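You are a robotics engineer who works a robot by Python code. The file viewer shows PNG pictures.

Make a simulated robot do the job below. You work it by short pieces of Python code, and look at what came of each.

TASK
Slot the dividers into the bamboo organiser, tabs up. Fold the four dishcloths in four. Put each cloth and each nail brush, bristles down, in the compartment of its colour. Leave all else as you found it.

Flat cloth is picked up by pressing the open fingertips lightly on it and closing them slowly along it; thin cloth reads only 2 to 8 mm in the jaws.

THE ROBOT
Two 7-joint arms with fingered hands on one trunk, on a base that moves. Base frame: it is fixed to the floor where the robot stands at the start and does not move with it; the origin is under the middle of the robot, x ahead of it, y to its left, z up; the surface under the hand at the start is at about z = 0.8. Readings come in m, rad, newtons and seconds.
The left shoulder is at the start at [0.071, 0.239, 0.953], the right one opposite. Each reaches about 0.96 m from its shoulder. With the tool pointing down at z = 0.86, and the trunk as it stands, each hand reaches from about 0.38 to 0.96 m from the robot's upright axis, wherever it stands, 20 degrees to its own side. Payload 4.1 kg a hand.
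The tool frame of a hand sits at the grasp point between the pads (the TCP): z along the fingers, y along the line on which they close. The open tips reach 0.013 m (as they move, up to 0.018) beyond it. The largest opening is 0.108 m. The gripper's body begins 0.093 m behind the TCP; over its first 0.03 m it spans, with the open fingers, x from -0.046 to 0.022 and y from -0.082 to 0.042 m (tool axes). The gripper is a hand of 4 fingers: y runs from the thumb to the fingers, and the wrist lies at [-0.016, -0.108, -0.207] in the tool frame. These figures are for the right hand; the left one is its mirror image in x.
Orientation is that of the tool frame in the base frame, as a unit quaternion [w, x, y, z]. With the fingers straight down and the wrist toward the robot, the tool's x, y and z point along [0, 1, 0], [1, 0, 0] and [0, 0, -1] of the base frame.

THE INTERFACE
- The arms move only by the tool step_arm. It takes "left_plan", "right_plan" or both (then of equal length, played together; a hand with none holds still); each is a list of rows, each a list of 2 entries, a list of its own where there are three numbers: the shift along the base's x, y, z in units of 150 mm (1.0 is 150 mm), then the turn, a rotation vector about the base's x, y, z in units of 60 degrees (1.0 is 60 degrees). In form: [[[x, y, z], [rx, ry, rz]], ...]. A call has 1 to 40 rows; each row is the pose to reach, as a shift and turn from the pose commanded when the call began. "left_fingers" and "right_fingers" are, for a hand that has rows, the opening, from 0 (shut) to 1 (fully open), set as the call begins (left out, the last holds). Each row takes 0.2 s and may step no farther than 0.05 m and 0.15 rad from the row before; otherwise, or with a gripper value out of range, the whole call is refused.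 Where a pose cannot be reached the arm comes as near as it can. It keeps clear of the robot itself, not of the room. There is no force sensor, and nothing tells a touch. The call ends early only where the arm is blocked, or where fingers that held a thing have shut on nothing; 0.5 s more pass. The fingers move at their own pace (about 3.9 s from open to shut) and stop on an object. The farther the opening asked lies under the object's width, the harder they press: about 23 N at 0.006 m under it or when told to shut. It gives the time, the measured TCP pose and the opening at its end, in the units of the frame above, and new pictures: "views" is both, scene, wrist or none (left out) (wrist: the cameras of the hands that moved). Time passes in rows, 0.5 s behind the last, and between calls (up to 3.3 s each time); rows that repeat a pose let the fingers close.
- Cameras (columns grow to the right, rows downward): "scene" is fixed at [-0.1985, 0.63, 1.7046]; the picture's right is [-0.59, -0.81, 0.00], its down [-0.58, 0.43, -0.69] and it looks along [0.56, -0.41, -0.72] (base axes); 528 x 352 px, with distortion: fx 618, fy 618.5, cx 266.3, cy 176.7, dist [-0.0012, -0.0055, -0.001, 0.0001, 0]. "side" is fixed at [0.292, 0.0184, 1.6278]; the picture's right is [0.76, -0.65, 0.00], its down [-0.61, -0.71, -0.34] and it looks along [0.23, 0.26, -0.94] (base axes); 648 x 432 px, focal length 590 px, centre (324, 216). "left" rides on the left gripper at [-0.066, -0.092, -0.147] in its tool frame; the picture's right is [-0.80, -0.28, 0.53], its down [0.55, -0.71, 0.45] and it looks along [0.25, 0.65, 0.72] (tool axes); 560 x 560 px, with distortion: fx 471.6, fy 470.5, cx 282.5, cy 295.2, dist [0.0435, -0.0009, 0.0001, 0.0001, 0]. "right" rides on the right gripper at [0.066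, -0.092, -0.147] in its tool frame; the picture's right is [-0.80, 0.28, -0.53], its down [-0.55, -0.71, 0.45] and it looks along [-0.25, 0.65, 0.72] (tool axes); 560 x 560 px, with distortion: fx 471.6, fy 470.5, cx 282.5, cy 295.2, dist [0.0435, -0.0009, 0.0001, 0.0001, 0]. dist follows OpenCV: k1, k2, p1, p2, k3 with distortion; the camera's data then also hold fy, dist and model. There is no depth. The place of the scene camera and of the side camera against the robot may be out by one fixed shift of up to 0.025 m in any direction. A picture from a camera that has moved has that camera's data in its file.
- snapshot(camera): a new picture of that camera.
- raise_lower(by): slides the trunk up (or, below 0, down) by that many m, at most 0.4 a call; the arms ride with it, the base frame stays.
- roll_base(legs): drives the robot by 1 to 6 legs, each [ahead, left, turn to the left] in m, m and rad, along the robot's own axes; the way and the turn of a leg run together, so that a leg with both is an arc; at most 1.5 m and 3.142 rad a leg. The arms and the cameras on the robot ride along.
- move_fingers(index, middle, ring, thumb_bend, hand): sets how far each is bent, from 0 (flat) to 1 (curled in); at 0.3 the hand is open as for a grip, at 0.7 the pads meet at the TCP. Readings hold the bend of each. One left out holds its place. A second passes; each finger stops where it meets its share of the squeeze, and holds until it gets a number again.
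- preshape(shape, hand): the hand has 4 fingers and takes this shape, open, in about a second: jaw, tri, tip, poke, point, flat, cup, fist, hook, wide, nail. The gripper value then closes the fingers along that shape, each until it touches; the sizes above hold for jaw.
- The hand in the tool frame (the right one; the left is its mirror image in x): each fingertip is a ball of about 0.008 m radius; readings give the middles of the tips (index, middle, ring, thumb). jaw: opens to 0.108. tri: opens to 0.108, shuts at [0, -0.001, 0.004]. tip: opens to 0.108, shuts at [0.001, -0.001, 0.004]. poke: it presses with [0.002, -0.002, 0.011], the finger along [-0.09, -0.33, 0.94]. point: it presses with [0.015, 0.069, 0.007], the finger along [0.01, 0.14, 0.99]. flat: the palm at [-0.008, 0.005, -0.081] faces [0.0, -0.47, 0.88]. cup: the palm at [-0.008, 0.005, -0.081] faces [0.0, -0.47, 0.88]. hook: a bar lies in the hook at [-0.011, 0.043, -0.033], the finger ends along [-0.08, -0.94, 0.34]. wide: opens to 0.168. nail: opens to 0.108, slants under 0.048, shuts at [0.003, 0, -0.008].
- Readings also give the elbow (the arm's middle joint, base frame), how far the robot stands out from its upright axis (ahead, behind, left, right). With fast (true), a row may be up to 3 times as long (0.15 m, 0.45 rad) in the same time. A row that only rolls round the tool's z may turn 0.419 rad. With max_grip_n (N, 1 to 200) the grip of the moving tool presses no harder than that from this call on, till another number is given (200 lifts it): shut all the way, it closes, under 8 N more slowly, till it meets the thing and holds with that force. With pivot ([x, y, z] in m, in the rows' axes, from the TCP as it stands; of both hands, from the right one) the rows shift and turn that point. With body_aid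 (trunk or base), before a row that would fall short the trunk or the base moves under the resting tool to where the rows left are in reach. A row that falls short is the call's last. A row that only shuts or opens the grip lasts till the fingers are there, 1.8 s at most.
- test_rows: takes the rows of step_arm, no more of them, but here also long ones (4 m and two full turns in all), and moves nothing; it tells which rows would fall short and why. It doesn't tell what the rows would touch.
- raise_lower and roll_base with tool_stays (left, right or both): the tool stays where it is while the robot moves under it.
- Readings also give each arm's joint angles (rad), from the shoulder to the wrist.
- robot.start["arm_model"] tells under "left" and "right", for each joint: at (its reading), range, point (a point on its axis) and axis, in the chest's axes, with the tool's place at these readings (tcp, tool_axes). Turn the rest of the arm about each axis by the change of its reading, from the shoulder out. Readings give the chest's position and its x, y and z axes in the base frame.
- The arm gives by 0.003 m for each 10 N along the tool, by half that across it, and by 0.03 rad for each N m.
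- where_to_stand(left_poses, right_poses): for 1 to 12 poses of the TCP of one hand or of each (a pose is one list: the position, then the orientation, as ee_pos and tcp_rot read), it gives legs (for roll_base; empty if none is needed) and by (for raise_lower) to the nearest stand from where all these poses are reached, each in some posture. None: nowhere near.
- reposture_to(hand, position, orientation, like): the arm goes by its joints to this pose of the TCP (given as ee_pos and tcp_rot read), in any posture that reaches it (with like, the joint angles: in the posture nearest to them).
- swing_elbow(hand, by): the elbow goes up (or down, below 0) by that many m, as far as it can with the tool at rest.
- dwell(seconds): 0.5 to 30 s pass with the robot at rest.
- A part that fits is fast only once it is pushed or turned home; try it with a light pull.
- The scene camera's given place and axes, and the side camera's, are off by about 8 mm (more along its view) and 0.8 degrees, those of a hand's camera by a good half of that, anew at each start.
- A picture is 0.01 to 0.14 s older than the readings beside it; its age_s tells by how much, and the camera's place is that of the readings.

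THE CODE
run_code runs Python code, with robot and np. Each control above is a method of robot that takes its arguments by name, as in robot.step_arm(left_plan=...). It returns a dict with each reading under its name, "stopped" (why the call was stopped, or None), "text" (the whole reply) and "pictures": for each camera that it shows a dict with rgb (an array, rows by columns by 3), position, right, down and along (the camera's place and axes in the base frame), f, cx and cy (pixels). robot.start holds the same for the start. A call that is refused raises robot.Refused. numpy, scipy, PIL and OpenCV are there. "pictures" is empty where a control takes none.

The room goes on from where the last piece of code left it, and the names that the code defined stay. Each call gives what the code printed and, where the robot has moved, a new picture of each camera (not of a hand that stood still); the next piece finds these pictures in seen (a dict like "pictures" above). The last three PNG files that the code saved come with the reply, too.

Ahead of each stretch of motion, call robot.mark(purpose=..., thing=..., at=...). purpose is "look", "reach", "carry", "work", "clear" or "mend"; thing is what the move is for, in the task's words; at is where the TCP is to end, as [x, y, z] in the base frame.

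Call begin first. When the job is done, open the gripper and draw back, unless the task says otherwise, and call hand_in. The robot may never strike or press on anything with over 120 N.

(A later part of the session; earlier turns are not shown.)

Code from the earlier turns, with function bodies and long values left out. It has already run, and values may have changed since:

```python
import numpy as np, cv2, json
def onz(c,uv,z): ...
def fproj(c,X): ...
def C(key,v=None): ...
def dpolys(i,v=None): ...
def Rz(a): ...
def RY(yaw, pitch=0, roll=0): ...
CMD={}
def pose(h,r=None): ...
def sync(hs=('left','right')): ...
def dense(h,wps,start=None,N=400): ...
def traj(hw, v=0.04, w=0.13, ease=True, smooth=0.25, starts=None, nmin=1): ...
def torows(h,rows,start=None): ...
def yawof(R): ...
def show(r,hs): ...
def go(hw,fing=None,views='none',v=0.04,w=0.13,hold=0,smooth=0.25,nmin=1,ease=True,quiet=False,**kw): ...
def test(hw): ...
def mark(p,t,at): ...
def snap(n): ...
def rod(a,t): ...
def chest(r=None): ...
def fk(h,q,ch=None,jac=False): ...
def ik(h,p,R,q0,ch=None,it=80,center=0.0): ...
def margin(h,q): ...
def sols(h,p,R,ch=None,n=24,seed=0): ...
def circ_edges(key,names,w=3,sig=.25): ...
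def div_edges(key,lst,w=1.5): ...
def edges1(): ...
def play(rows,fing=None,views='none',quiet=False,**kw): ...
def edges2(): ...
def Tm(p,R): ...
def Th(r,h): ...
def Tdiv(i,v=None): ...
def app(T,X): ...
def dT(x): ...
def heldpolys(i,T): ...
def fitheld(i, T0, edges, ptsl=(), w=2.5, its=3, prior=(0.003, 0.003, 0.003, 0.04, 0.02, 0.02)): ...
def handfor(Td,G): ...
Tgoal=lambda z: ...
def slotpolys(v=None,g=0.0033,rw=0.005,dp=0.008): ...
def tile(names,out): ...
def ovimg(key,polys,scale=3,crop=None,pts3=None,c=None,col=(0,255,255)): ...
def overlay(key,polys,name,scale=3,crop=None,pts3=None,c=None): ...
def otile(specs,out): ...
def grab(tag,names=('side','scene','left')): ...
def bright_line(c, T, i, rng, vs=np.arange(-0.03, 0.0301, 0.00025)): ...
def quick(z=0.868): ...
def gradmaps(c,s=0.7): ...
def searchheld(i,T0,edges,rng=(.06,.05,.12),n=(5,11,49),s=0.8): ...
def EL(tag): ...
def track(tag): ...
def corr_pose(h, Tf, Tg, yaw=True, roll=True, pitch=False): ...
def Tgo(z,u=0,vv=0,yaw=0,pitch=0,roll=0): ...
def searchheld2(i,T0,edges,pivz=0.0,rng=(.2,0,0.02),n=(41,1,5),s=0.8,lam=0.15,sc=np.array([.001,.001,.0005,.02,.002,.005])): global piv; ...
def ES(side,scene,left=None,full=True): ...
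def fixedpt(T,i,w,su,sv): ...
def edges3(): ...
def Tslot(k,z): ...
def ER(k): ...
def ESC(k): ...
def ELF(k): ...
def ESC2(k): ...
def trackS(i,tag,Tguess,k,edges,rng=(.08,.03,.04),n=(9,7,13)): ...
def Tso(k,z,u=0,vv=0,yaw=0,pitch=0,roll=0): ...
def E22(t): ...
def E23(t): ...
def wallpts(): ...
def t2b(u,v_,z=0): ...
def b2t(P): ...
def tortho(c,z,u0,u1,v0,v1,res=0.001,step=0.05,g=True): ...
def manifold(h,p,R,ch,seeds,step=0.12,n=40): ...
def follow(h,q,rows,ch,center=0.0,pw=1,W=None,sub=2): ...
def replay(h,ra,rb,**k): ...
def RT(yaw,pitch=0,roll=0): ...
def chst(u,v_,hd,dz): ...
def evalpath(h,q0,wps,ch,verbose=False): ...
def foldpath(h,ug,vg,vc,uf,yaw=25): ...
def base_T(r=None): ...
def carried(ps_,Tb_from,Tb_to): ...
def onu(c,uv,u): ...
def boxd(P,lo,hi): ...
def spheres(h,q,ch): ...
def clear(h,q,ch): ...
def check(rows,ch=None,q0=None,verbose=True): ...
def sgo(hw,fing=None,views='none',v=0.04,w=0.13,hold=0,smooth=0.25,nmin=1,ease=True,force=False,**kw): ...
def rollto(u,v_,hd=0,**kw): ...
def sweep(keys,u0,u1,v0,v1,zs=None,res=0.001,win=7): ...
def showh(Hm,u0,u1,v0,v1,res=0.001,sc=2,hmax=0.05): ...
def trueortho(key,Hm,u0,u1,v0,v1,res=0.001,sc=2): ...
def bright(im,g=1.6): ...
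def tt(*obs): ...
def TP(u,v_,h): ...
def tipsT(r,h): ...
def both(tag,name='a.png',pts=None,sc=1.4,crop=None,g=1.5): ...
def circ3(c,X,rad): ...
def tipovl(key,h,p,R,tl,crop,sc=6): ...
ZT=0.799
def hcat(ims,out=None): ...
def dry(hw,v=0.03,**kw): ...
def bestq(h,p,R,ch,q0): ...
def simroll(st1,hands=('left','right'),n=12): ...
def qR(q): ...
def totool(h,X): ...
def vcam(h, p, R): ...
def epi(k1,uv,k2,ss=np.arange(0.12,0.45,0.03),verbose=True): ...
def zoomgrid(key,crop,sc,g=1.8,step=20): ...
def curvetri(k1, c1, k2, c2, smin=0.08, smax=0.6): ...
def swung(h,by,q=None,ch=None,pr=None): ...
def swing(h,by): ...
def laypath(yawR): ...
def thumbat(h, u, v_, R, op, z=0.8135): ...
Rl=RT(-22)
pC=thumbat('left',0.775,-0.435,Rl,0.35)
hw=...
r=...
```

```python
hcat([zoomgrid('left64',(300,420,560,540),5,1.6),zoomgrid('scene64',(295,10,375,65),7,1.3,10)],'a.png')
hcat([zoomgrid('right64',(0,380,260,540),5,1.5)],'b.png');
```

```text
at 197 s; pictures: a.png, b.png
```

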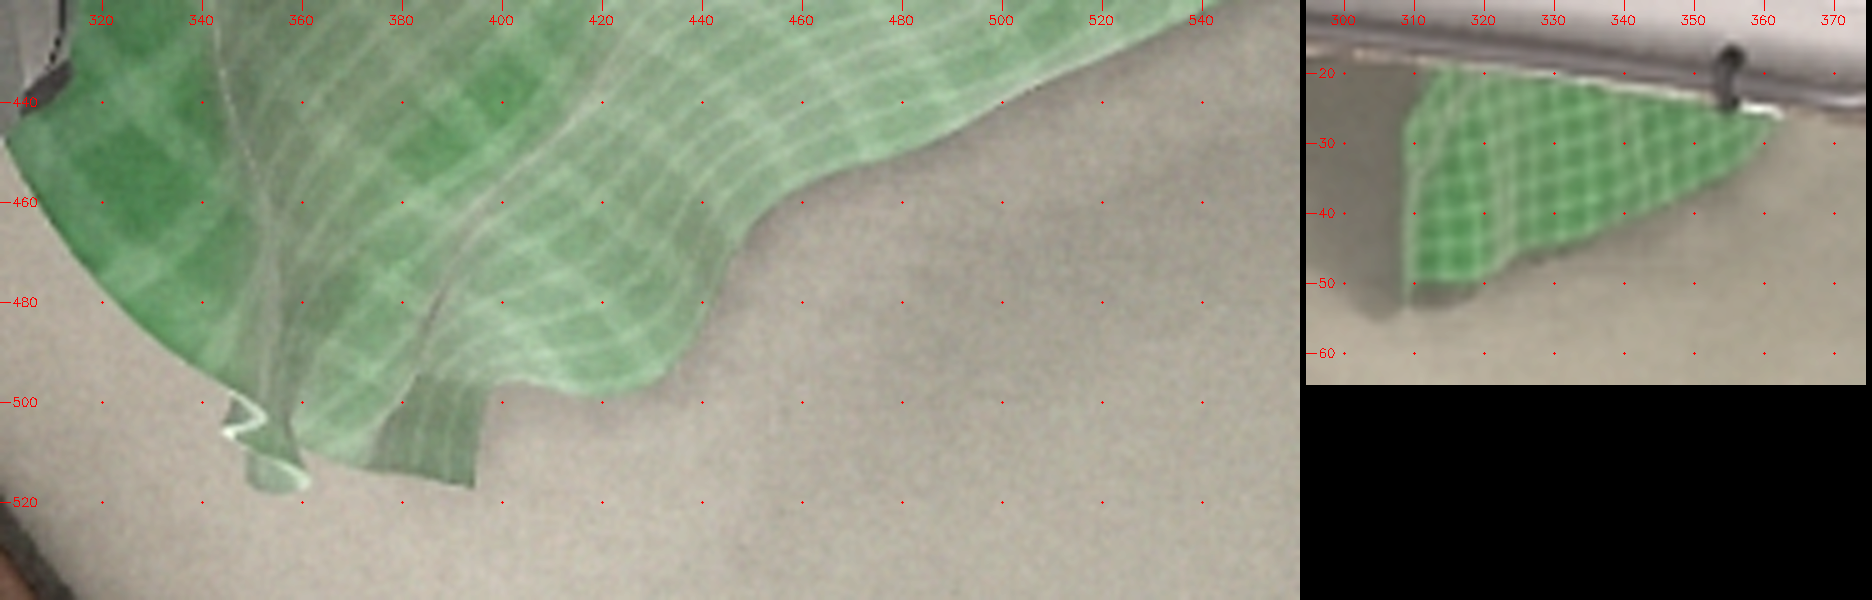

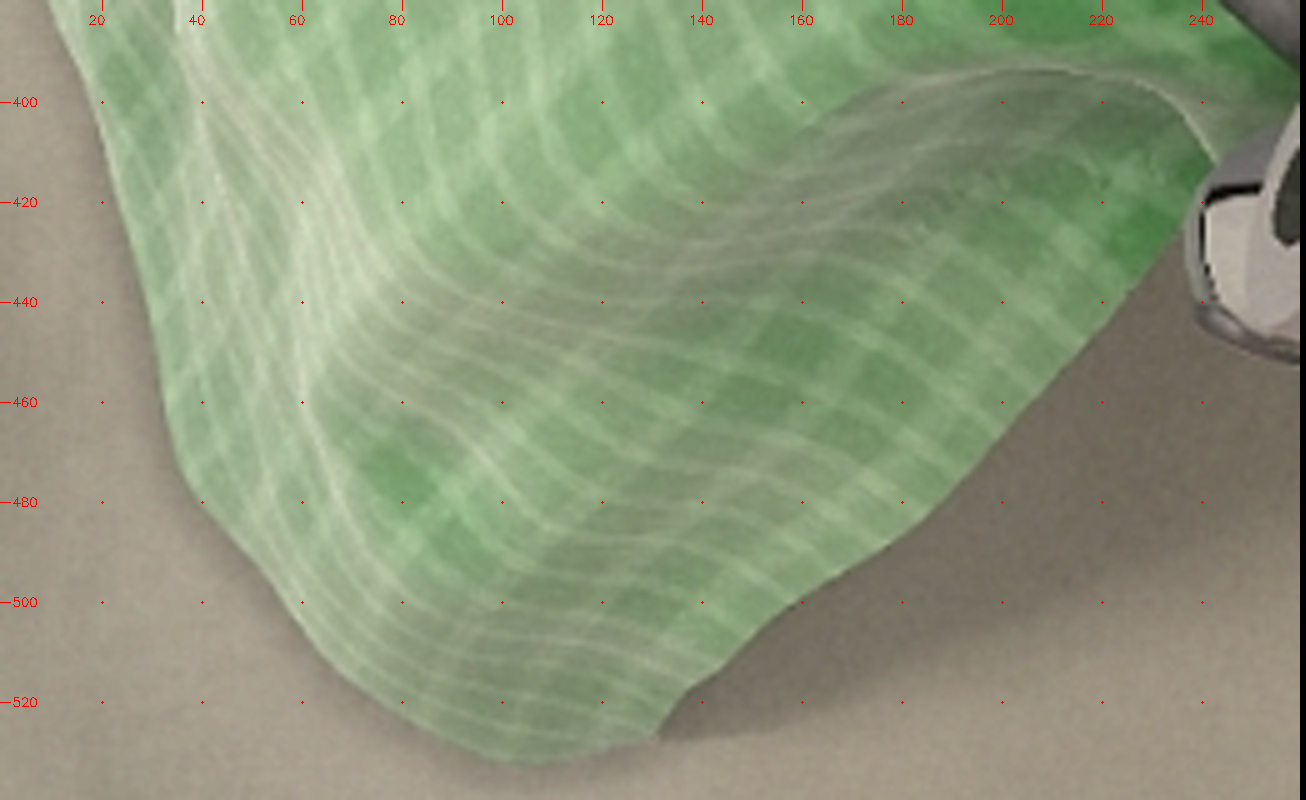

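```python
tt(('left64',(394,517)),('scene64',(309,53.5)))
sb=[(309,50),(320,49.5),(324,47),(336,43.5),(345,39),(356,34.5),(360,30),(362,26.5)]
curvetri('left64',[(415,498),(435,492),(450,463),(480,450),(510,437),(540,421)],'scene64',sb,0.3,0.5)
curvetri('right64',[(20,405),(35,470),(60,508),(100,532),(131,527)],'scene64',sb,0.3,0.5)
print(b2t(onz(C('right64'),np.array([131,527.]),ZT+0.005)))
```

```text
[ 0.7081 -0.3908  0.0194] [array([1.2, 0.6]), array([-0.3, -0.1])]
(415, 498) [ 0.707 -0.411  0.019] res 0.0 toolL [0.026 0.005 0.229]
(435, 492) [ 0.701 -0.425  0.015] res 0.0 toolL [0.012 0.004 0.235]
(450, 463) [ 0.712 -0.449 -0.001] res 0.0 toolL [-0.006  0.021  0.252]
(480, 450) [ 0.702 -0.472  0.001] res 0.1 toolL [-0.031  0.02   0.252]
(510, 437) [ 0.693 -0.494  0.   ] res 0.0 toolL [-0.055  0.019  0.255]
(540, 421) [ 0.686 -0.517  0.003] res 0.0 toolL [-0.079  0.02   0.255]
(20, 405) [ 0.687 -0.493  0.006] res 0.1 toolL [-0.057  0.013  0.249]
(35, 470) [ 0.665 -0.54   0.015] res 0.0 toolL [-0.109  0.008  0.244]
(60, 508) [ 0.66  -0.572  0.02 ] res 3.3 toolL [-0.141  0.014  0.242]
(100, 532) [ 0.671 -0.604 -0.002] res 5.3 toolL [-0.165  0.036  0.267]
(131, 527) [ 0.691 -0.62  -0.014] res 1.6 toolL [-0.172  0.059  0.28 ]
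[ 0.6867 -0.6181  0.804 ]
at 197 s; pictures: none, as the robot has not moved
```

```python
mark('work','green dishcloth',TP(0.575,-0.496,0.11))
def two(pts,vl,vr,yl=-20,yr=20,rl=-5,rr=5):
    return {'left':[(TP(u,vl,h),RT(yl,0,rl)) for u,h in pts],'right':[(TP(u,vr,h),RT(yr,0,rr)) for u,h in pts]}
r=sgo(two([(0.765,0.262)],-0.402,-0.594),v=0.025)
r=sgo(two([(0.725,0.23),(0.665,0.18),(0.615,0.135),(0.575,0.11)],-0.402,-0.594),v=0.022)
grab('65',('left','right','scene')); both('65',sc=1.6)
hcat([bright(tortho(C(k),ZT+0.002,0.52,0.86,-0.68,-0.32,res=0.0006),1.4) for k in('left65','right65','scene65')],'b.png');
```

```text
left err 0.0 jm 0.46 {'back': 0.073, 'shelf': 0.047} qend [ 1.21  0.92 -1.12  1.88  0.88 -1.29  1.29] elb [ 0.58 -0.01  1.23]
right err 0.0 jm 0.45 {'side': 0.071, 'back': 0.073, 'shelf': 0.047} qend [ 1.1   0.31 -0.46  1.32  0.86 -1.45  0.11] elb [ 0.37 -0.7   1.12]
arm-arm 0.099 OK
left pos [ 0.8422 -0.1961  1.0611] err mm [ 0.4 -0.5  0.1] rot err [-0.003  0.005  0.003] w 0.0 bend [0.7, 0.72, 1.0, 0.68] q [1.211, 0.922, -1.121, 1.894, 0.887, -1.302, 1.295] elbow [0.556, 0.139, 1.227]
right pos [ 0.8899 -0.3813  1.0605] err mm [-0.4  0.  -0.5] rot err [-0.002  0.002  0.001] w 0.0 bend [0.7, 0.7, 1.0, 0.7] q [1.091, 0.307, -0.443, 1.344, 0.853, -1.468, 0.113] elbow [0.531, -0.588, 1.116]
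t 198.7 stopped None
left err 0.0 jm 0.24 {'back': 0.078, 'shelf': 0.051} qend [ 0.9   0.81 -1.35  2.27  0.36 -1.49  1.69] elb [0.54 0.   1.11]
right err 0.0 jm 0.51 {'side': 0.057, 'back': 0.078, 'shelf': 0.051, 'table': 0.097} qend [ 0.51  0.44 -0.51  2.    0.69 -1.46  0.23] elb [ 0.19 -0.75  0.96]
arm-arm 0.099 OK
left pos [ 0.6576 -0.2447  0.9091] err mm [-0.3 -1.1  0.1] rot err [-0.003  0.005  0.003] w 0.0 bend [0.7, 0.72, 1.0, 0.68] q [0.897, 0.808, -1.342, 2.276, 0.368, -1.504, 1.688] elbow [0.518, 0.139, 1.104]
right pos [ 0.7056 -0.4297  0.9083] err mm [-0.9 -0.3 -0.7] rot err [-0.001 -0.001 -0.002] w 0.0 bend [0.7, 0.7, 1.0, 0.7] q [0.499, 0.428, -0.49, 2.005, 0.675, -1.478, 0.218] elbow [0.368, -0.669, 0.957]
t 202.2 stopped None
at 202 s; pictures: scene, right, left, side, a.png, b.png
```

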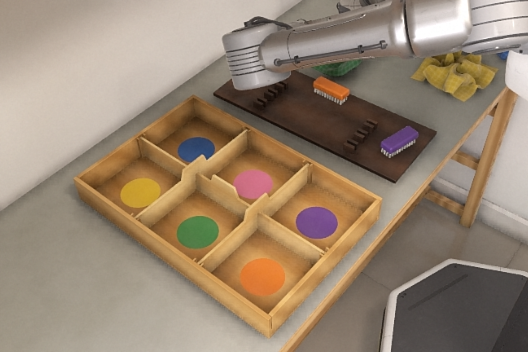

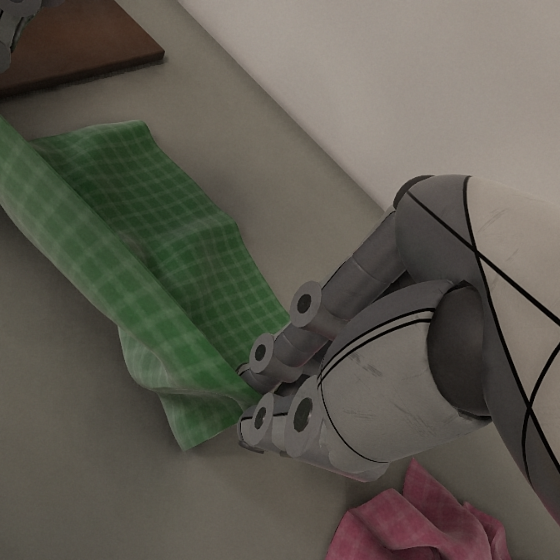

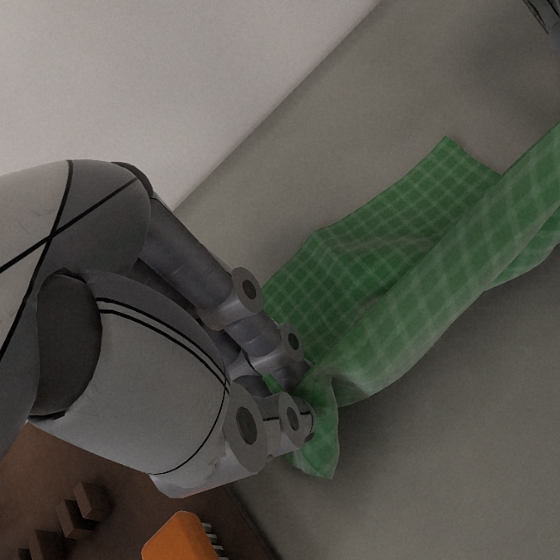

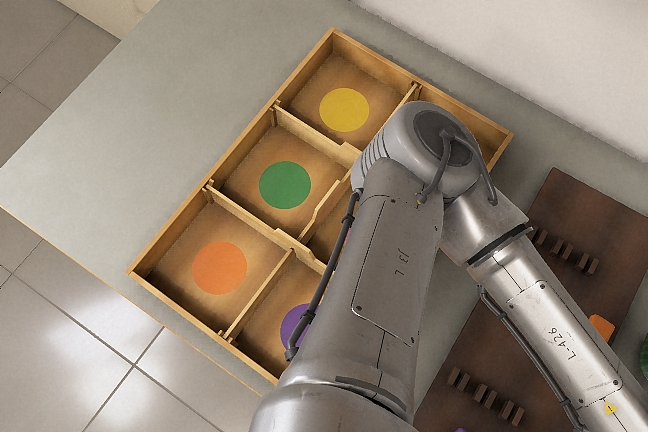

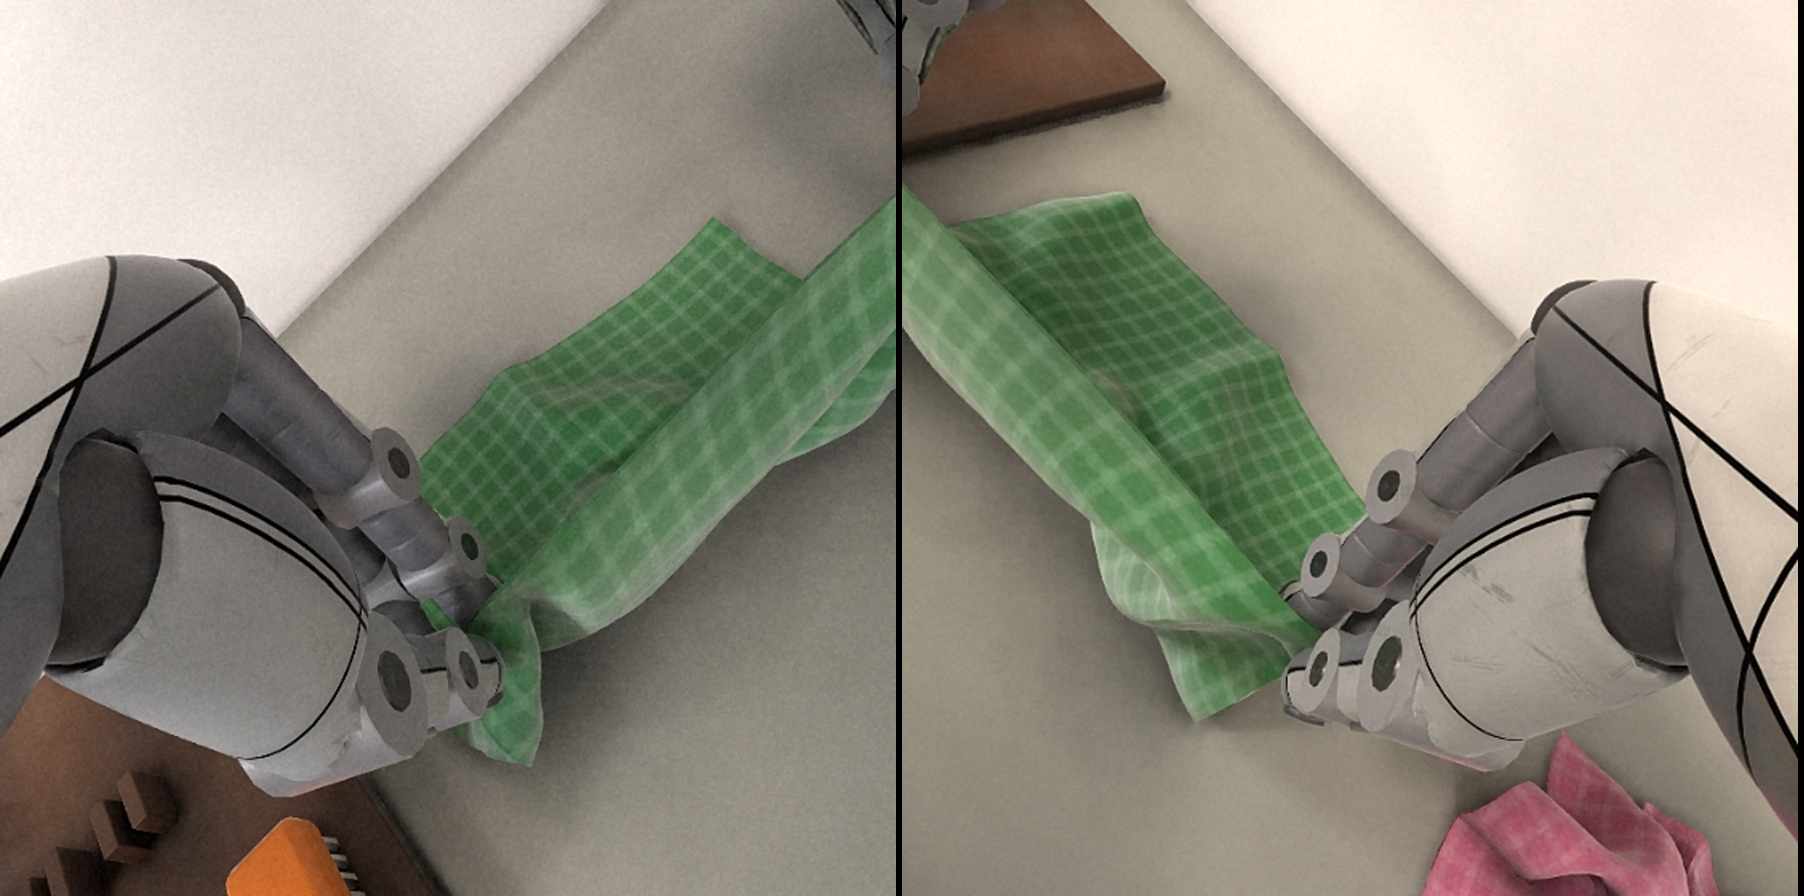

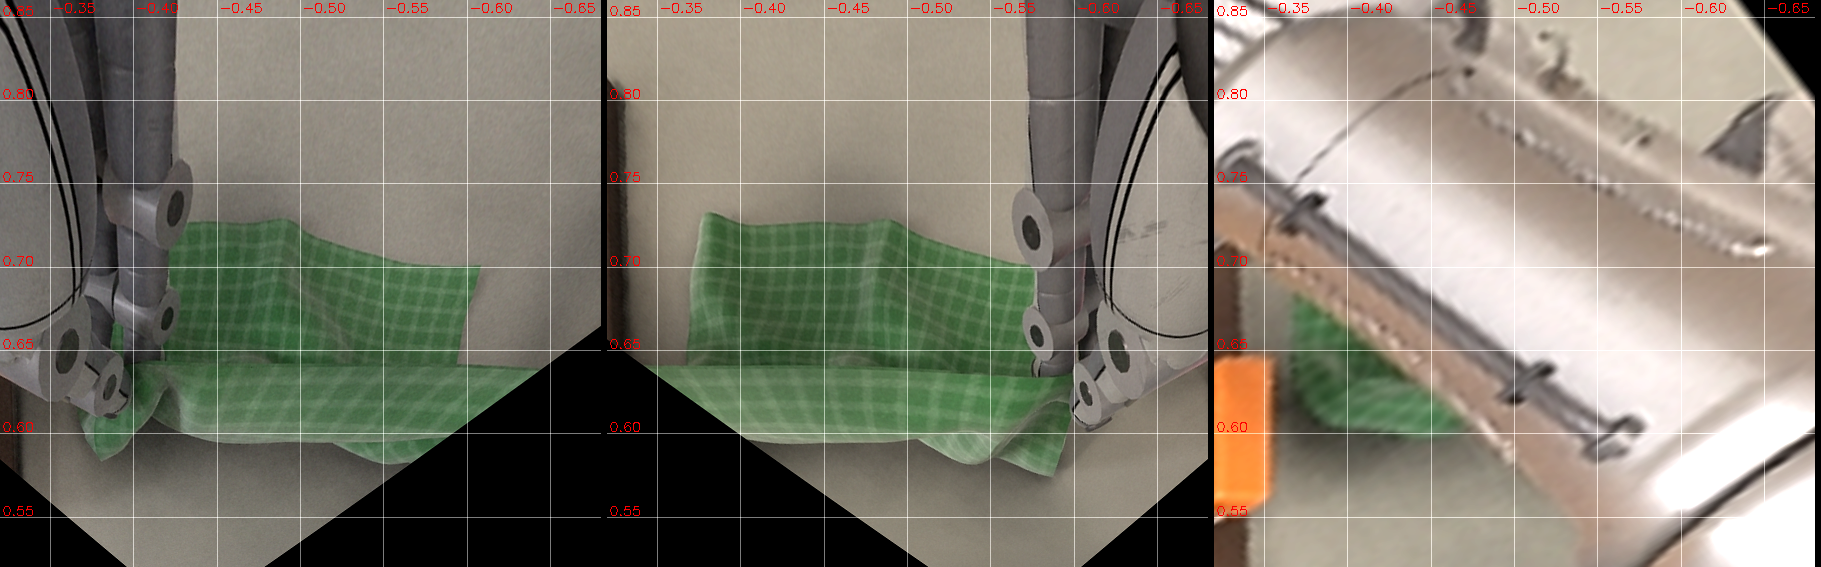

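```python
mark('work','green dishcloth',TP(0.70,-0.496,0.023))
pts=[(0.60,0.115),(0.645,0.10),(0.685,0.062),(0.701,0.024)]; sk=[0.003,0.007,0.011,0.012]
hw={'left':[(TP(u+s,-0.402,h),RT(-22,0,-3)) for (u,h),s in zip(pts,sk)],'right':[(TP(u-s,-0.592,h),RT(15,0,3)) for (u,h),s in zip(pts,sk)]}
r=sgo(hw,v=0.02)
grab('66',('left','right','scene')); both('66',sc=1.6)
hcat([bright(tortho(C(k),ZT+0.004,0.52,0.86,-0.68,-0.32,res=0.0006),1.4) for k in('left66','right66','scene66')],'b.png');
```

```text
left err 0.0 jm 0.26 {'table': 0.072, 'rack': 0.035} qend [ 0.9   0.76 -1.35  1.76  0.41 -1.07  1.45] elb [ 0.54 -0.01  1.1 ]
right err 0.0 jm 0.53 {'side': 0.064, 'table': 0.072} qend [ 0.66  0.28 -0.59  1.45  0.57 -1.16  0.15] elb [ 0.26 -0.69  0.97]
arm-arm 0.082 OK
left pos [ 0.7912 -0.2094  0.8232] err mm [-0.3 -0.7  0.2] rot err [-0.    -0.002 -0.003] w 0.0 bend [0.7, 0.72, 1.0, 0.68] q [0.894, 0.763, -1.346, 1.768, 0.401, -1.079, 1.45] elbow [0.522, 0.124, 1.096]
right pos [ 0.8156 -0.3988  0.8227] err mm [-0.7 -0.2 -0.3] rot err [-0.002 -0.003  0.003] w 0.0 bend [0.7, 0.7, 1.0, 0.7] q [0.644, 0.278, -0.585, 1.468, 0.559, -1.168, 0.147] elbow [0.42, -0.606, 0.973]
t 204.9 stopped None
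at 205 s; pictures: scene, right, left, side, a.png, b.png
```

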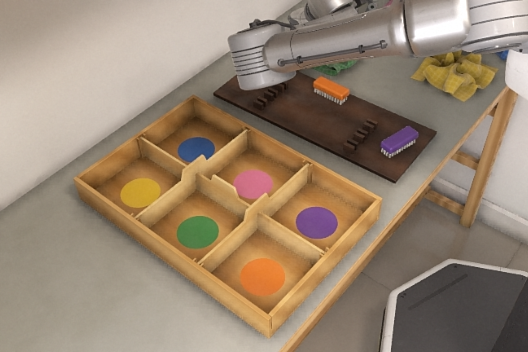

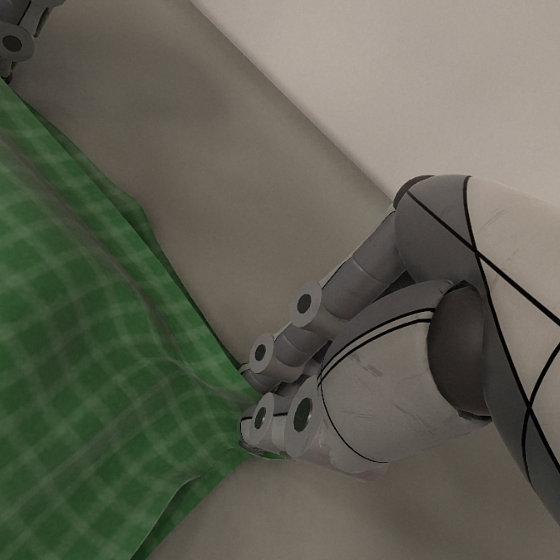

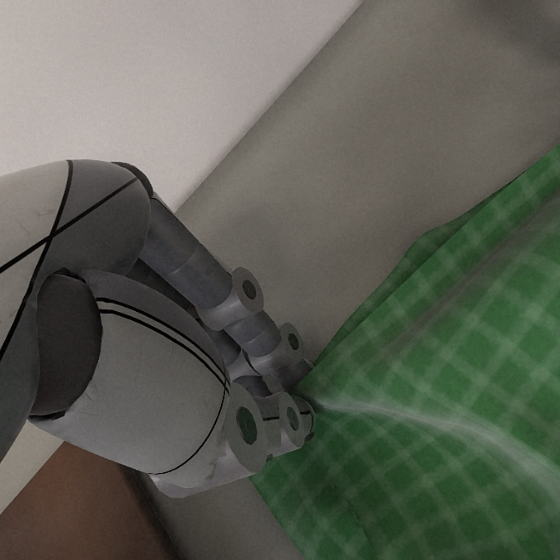

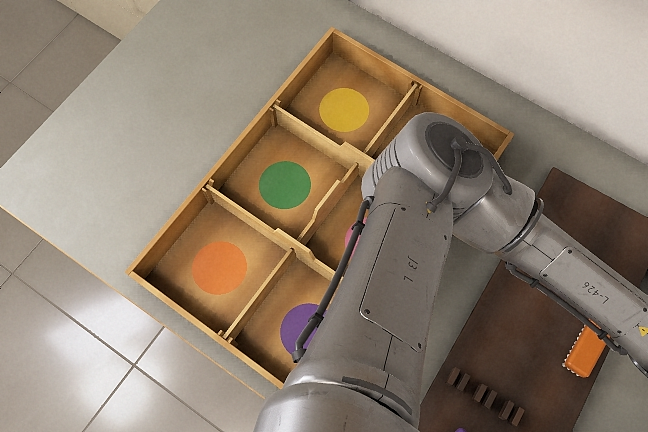

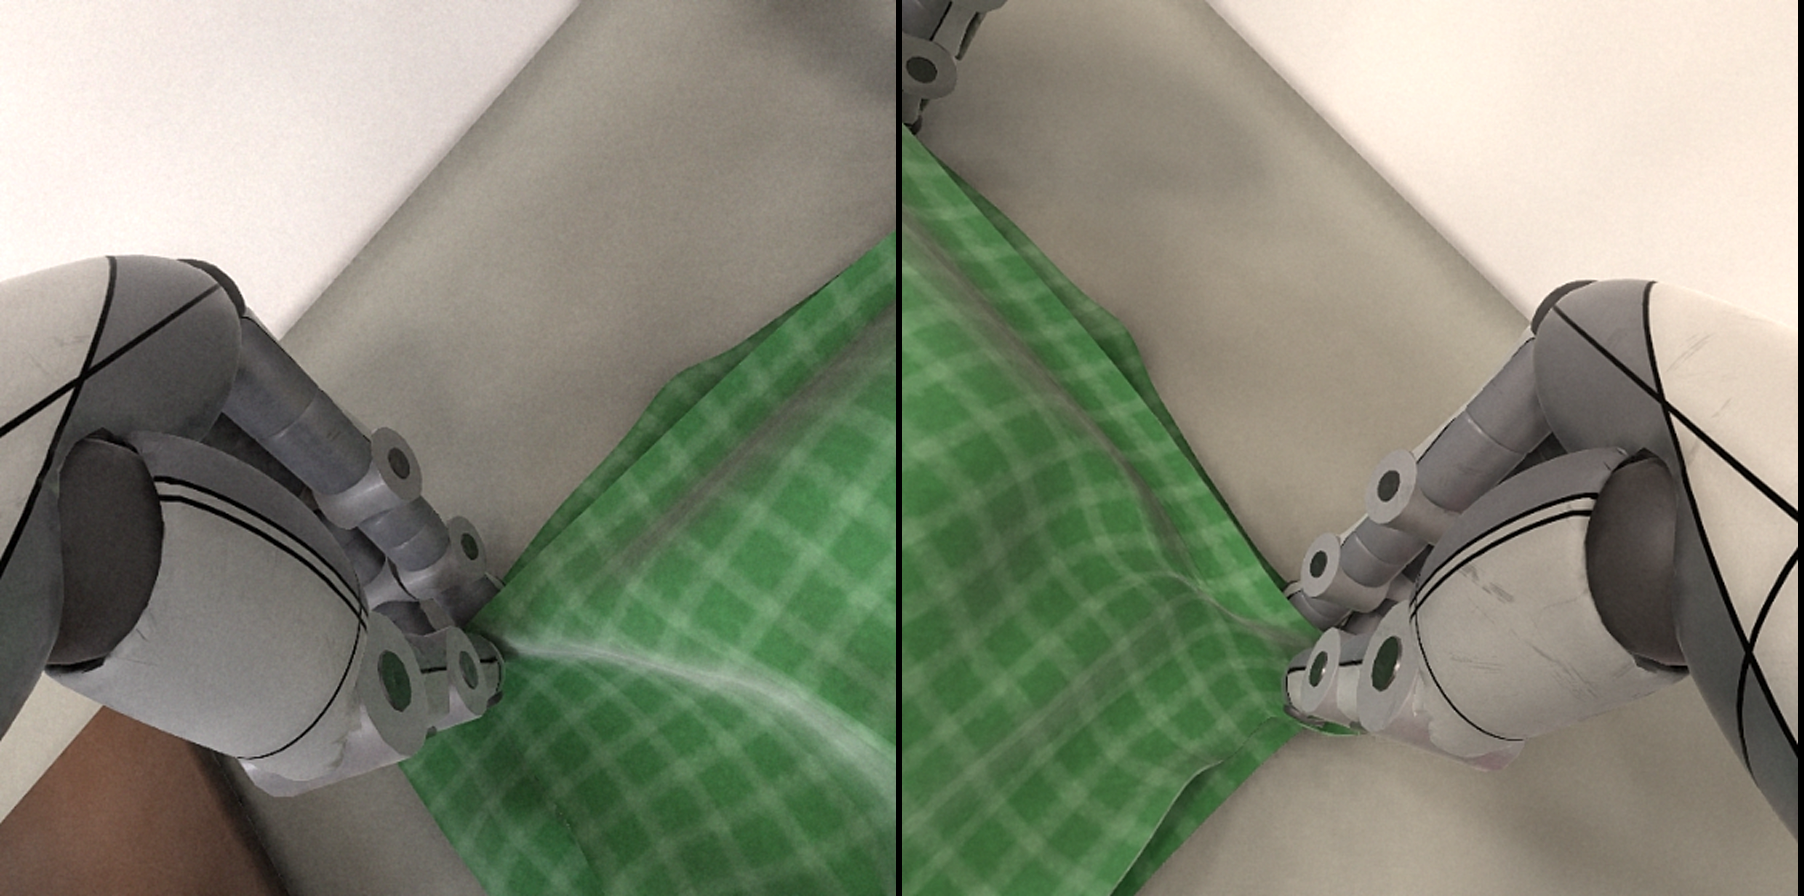

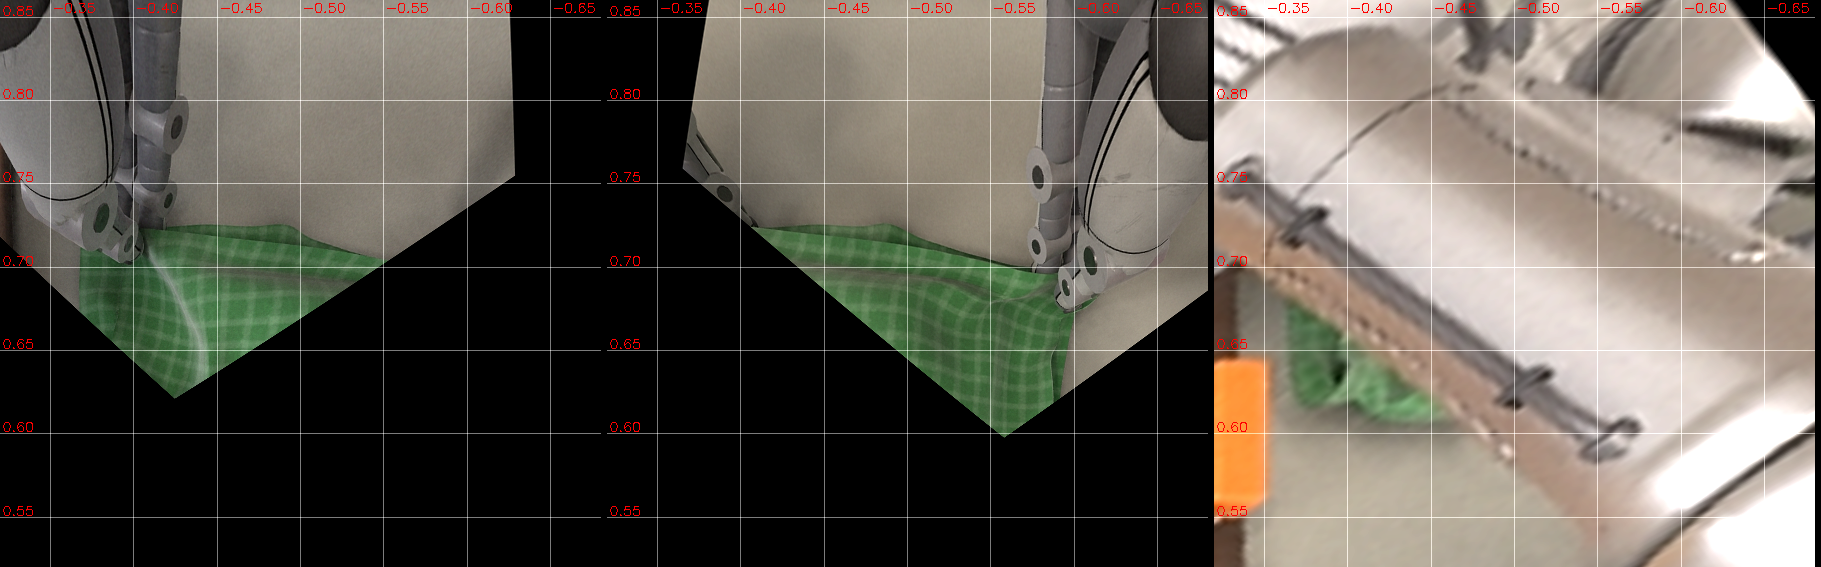

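```python
mark('clear','green dishcloth',TP(0.65,-0.45,0.14))
pl,Rl=CMD['left']; pr,Rr=CMD['right']
r=sgo({'left':[(pl+Rl@[0,0.008,0],Rl)],'right':[(pr+Rr@[0,0.008,0],Rr)]},fing={'left':0.17,'right':0.17},nmin=4)
r=sgo({'left':[(pl+Rl@[0,0.012,-0.04],Rl),(TP(0.64,-0.44,0.15),RT(-55,0,0))],'right':[(pr+Rr@[0,0.012,-0.04],Rr),(TP(0.58,-0.65,0.17),RT(30,0,0))]},v=0.03)
grab('67',('left','right','scene')); both('67',sc=1.6)
hcat([bright(tortho(C(k),ZT+0.006,0.52,0.80,-0.68,-0.32,res=0.0006),1.4) for k in('left67','right67','scene67')],'b.png');
```

```text
left err 0.0 jm 0.76 {'table': 0.072, 'rack': 0.035} qend [ 0.9   0.75 -1.34  1.73  0.42 -1.06  1.44] elb [ 0.54 -0.02  1.1 ]
right err 0.0 jm 0.66 {'table': 0.072} qend [ 0.67  0.26 -0.59  1.42  0.56 -1.15  0.14] elb [ 0.27 -0.69  0.98]
arm-arm 0.079 OK
left pos [ 0.7992 -0.2104  0.8231] err mm [-0.2 -0.7  0.1] rot err [-0.002 -0.003 -0.003] w 0.0183 bend [0.63, 0.63, 0.95, 0.63] q [0.901, 0.754, -1.342, 1.74, 0.412, -1.066, 1.438] elbow [0.524, 0.121, 1.096]
right pos [ 0.8228 -0.3953  0.8224] err mm [-0.4 -0.6 -0.6] rot err [-0.002 -0.003  0.003] w 0.0183 bend [0.63, 0.63, 0.95, 0.63] q [0.661, 0.267, -0.586, 1.436, 0.562, -1.155, 0.141] elbow [0.426, -0.602, 0.977]
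t 206.2 stopped None
left err 0.0 jm 0.44 {'table': 0.081, 'rack': 0.044} qend [ 1.13  0.9  -1.38  2.07  0.72 -0.98  1.01] elb [ 0.57 -0.    1.19]
right err 0.0 jm 0.49 {'side': 0.01, 'table': 0.081} qend [ 0.61  0.57 -0.42  1.99  0.91 -1.51  0.03] elb [ 0.21 -0.79  1.01]
arm-arm 0.079 NOT OK
Traceback (most recent call last):
  File "code129", line 4, in <module>
    r=sgo({'left':[(pl+Rl@[0,0.012,-0.04],Rl),(TP(0.64,-0.44,0.15),RT(-55,0,0))],'right':[(pr+Rr@[0,0.012,-0.04],Rr),(TP(0.58,-0.65,0.17),RT(30,0,0))]},v=0.03)
  File "code60", line 35, in sgo
    if not ok and not force: raise RuntimeError('clearance')
                             ^^^^^^^^^^^^^^^^^^^^^^^^^^^^^^^
RuntimeError: clearance
at 206 s; pictures: scene, right, left, side
```

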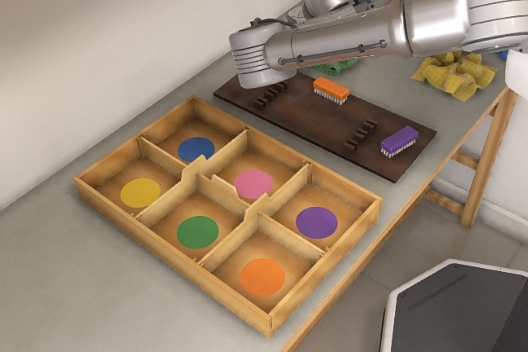

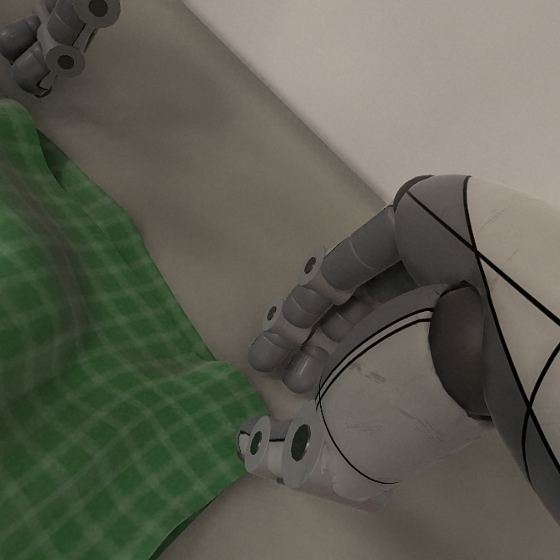

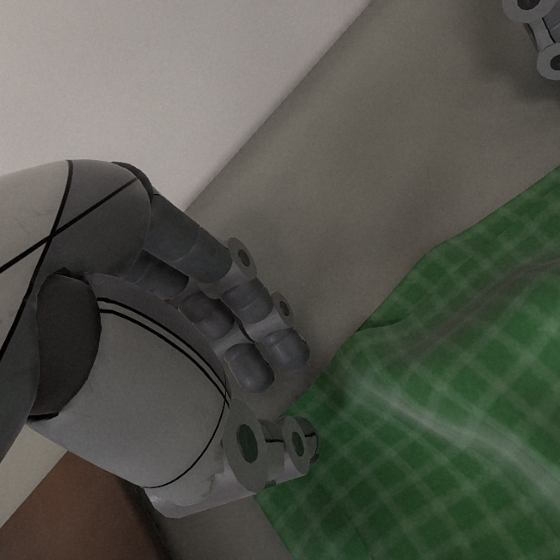

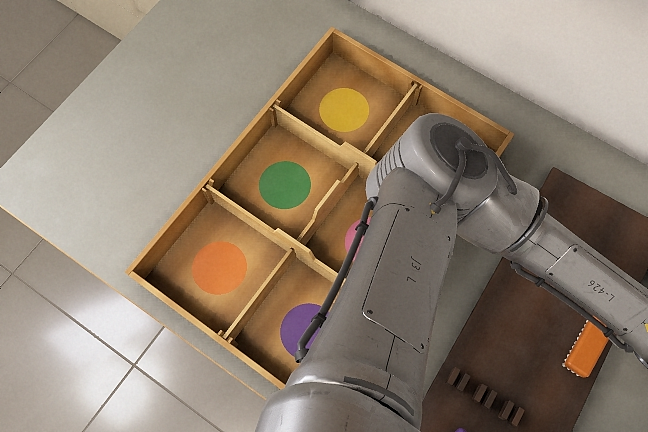

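```python
r=sgo({'left':[(pl+Rl@[0,0.012,-0.04],Rl),(TP(0.64,-0.43,0.15),RT(-55,0,0))],'right':[(pr+Rr@[0,0.012,-0.04],Rr),(TP(0.59,-0.635,0.16),RT(20,0,0))]},v=0.03)
grab('67',('left','right','scene')); both('67',sc=1.6)
hcat([bright(tortho(C(k),ZT+0.006,0.52,0.80,-0.68,-0.32,res=0.0006),1.4) for k in('left67','right67','scene67')],'b.png');
```

```text
left err 0.0 jm 0.42 {'table': 0.082, 'rack': 0.045} qend [ 1.12  0.93 -1.38  2.09  0.72 -0.97  1.01] elb [0.57 0.01 1.19]
right err 0.0 jm 0.47 {'side': 0.034, 'table': 0.082} qend [ 0.6   0.49 -0.45  2.    0.72 -1.53  0.2 ] elb [ 0.21 -0.77  0.99]
arm-arm 0.079 OK
left pos [ 0.7273 -0.2549  0.9488] err mm [-0.6 -0.6 -0.2] rot err [-0.001  0.002  0.003] w 0.0183 bend [0.63, 0.63, 0.95, 0.63] q [1.124, 0.927, -1.372, 2.1, 0.723, -0.984, 1.018] elbow [0.544, 0.151, 1.193]
right pos [ 0.731  -0.4661  0.9584] err mm [-0.4 -0.9 -0.6] rot err [-0.004 -0.003 -0.003] w 0.0183 bend [0.63, 0.63, 0.95, 0.63] q [0.593, 0.496, -0.45, 2.011, 0.721, -1.541, 0.201] elbow [0.396, -0.69, 0.989]
t 208.3 stopped None
at 208 s; pictures: scene, right, left, side, a.png, b.png
```

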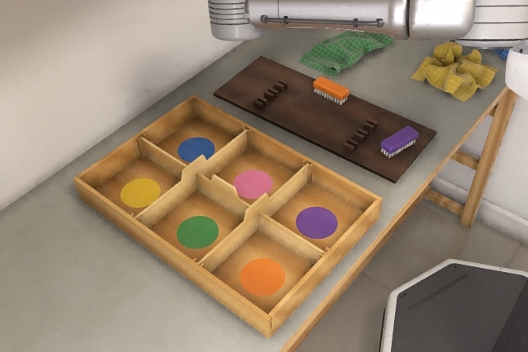

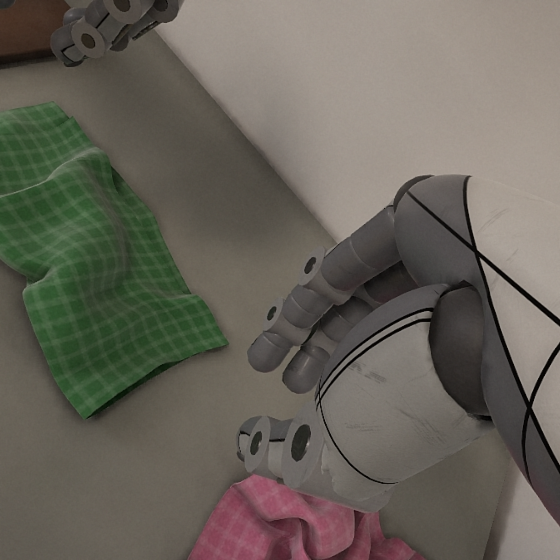

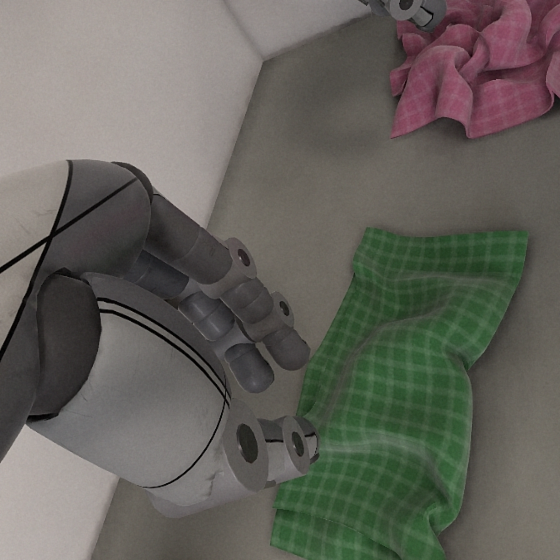

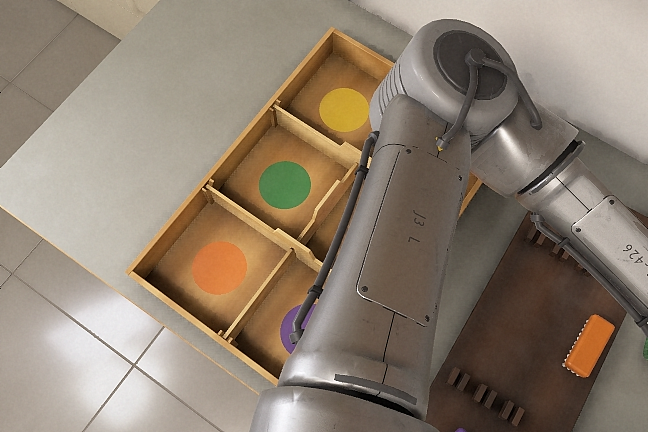

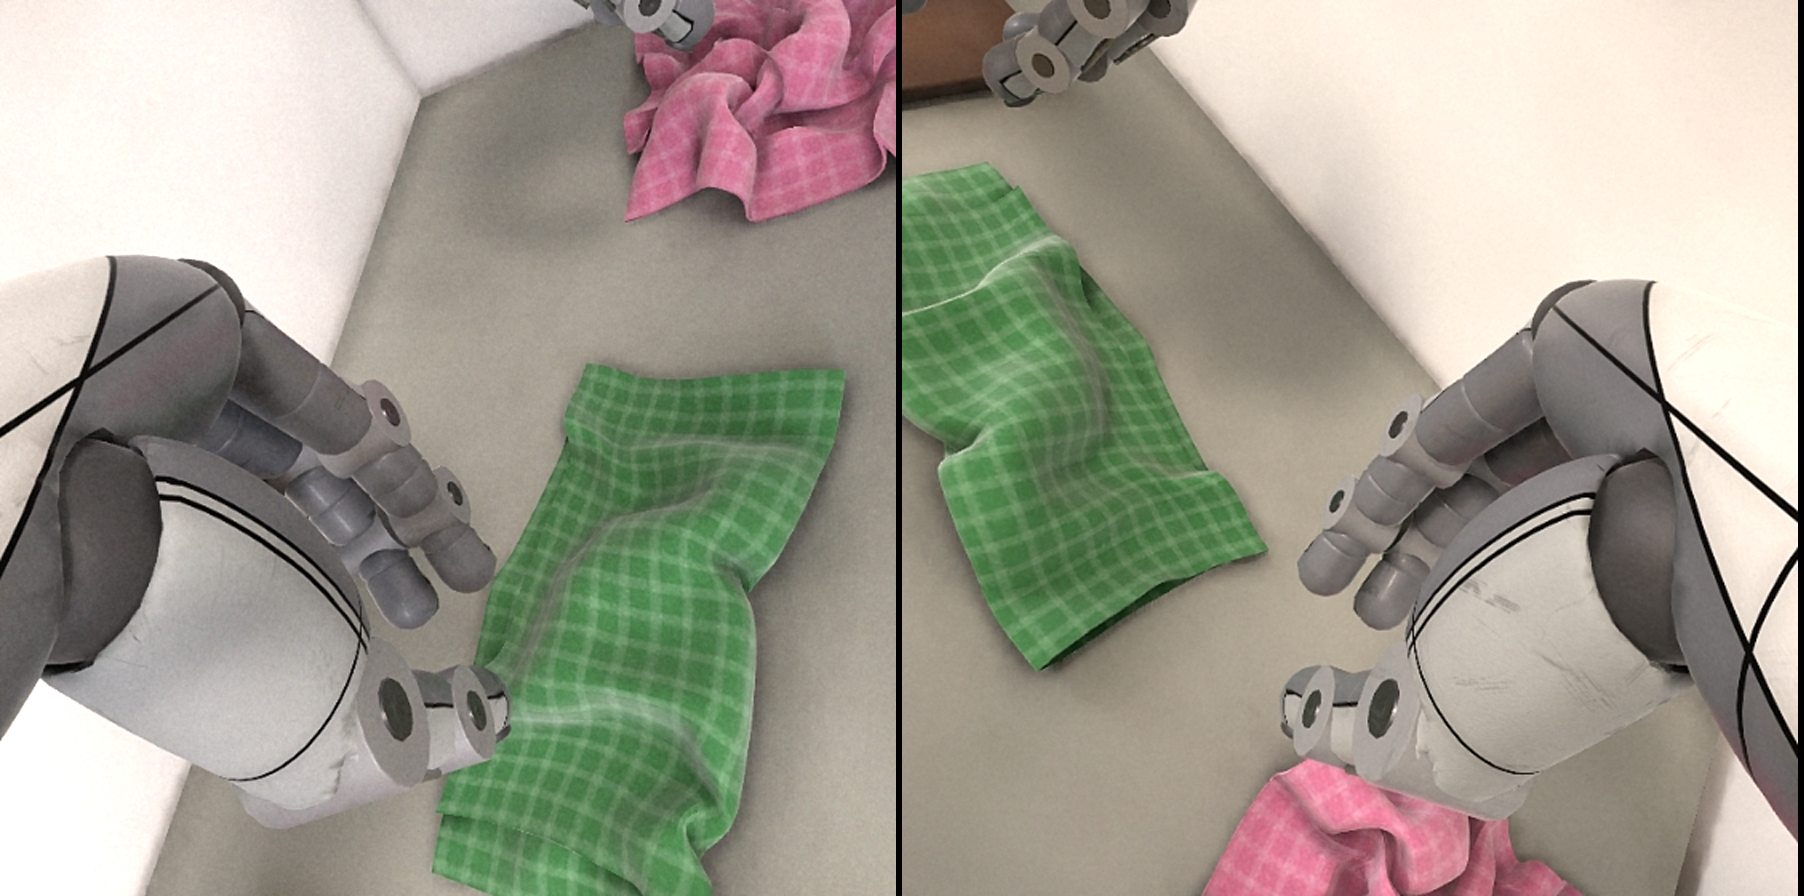

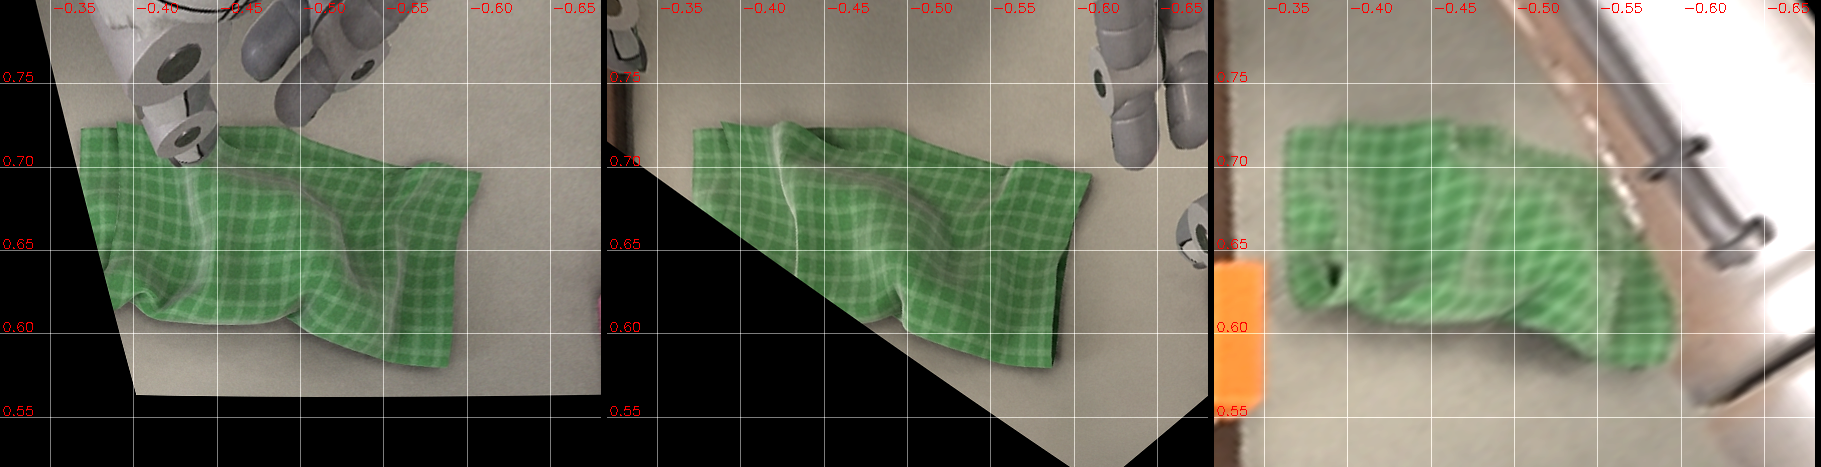

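```python
Rl=RT(-92,-2); pE=TP(0.640,-0.579,0); pE[2]=0.8125
for by in(0,-0.04):
  q=swung('right',by); print('by',by,np.round(q,2),np.round(b2t(fk('right',q,chest())[2][3]),2))
  for Rp,RR in(((0.53,-0.70,0.13),RT(10)),((0.52,-0.69,0.13),RT(15,10,0))):
    print(np.round(fproj(vcam('right',TP(*Rp),RR),np.array([TP(0.64,-0.59,0),TP(0.66,-0.37,0)]))).tolist())
    dry({'left':[(pE+[0,0,0.06],Rl),(pE,Rl)],'right':[(TP(*Rp),RR)]*2},q0={'right':q})
```

```text
by 0 [ 0.59  0.5  -0.45  2.01  0.72 -1.54  0.2 ] [ 0.21 -0.77  0.99]
[[136.0, 238.0], [-110.0, -6.0]]
left err 0.0 jm 0.44 {'shelf': 0.098, 'table': 0.062} qend [ 1.25  0.45 -1.59  1.4   1.38 -0.55 -0.02] elb [ 0.57 -0.18  1.16]
right err 0.0 jm 0.4 {'side': 0.009} qend [ 0.41  0.6  -0.38  2.12  0.66 -1.5   0.27] elb [ 0.13 -0.79  0.97]
arm-arm 0.103 NOT OK
[[148.0, 281.0], [-56.0, 65.0]]
left err 0.0 jm 0.44 {'shelf': 0.098, 'table': 0.062} qend [ 1.25  0.45 -1.59  1.4   1.38 -0.55 -0.02] elb [ 0.57 -0.18  1.16]
right err 0.0 jm 0.32 {'side': 0.02} qend [ 0.28  0.59 -0.32  2.2   0.66 -1.32  0.15] elb [ 0.09 -0.78  0.95]
arm-arm 0.112 OK
by -0.04 [ 0.55  0.24 -0.24  1.98  0.55 -1.73 -0.03] [ 0.23 -0.69  0.95]
[[136.0, 238.0], [-110.0, -6.0]]
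left err 0.0 jm 0.44 {'shelf': 0.098, 'table': 0.062} qend [ 1.25  0.45 -1.59  1.4   1.38 -0.55 -0.02] elb [ 0.57 -0.18  1.16]
right err 0.0 jm 0.29 {'side': 0.085, 'table': 0.073} qend [ 0.38  0.34 -0.18  2.09  0.53 -1.68  0.04] elb [ 0.16 -0.71  0.93]
arm-arm 0.103 OK
[[148.0, 281.0], [-56.0, 65.0]]
left err 0.0 jm 0.44 {'shelf': 0.098, 'table': 0.062} qend [ 1.25  0.45 -1.59  1.4   1.38 -0.55 -0.02] elb [ 0.57 -0.18  1.16]
right err 0.0 jm 0.29 {'side': 0.077, 'table': 0.071} qend [ 0.27  0.32 -0.12  2.18  0.59 -1.53 -0.09] elb [ 0.12 -0.7   0.91]
arm-arm 0.112 OK
at 208 s; pictures: none, as the robot has not moved
```

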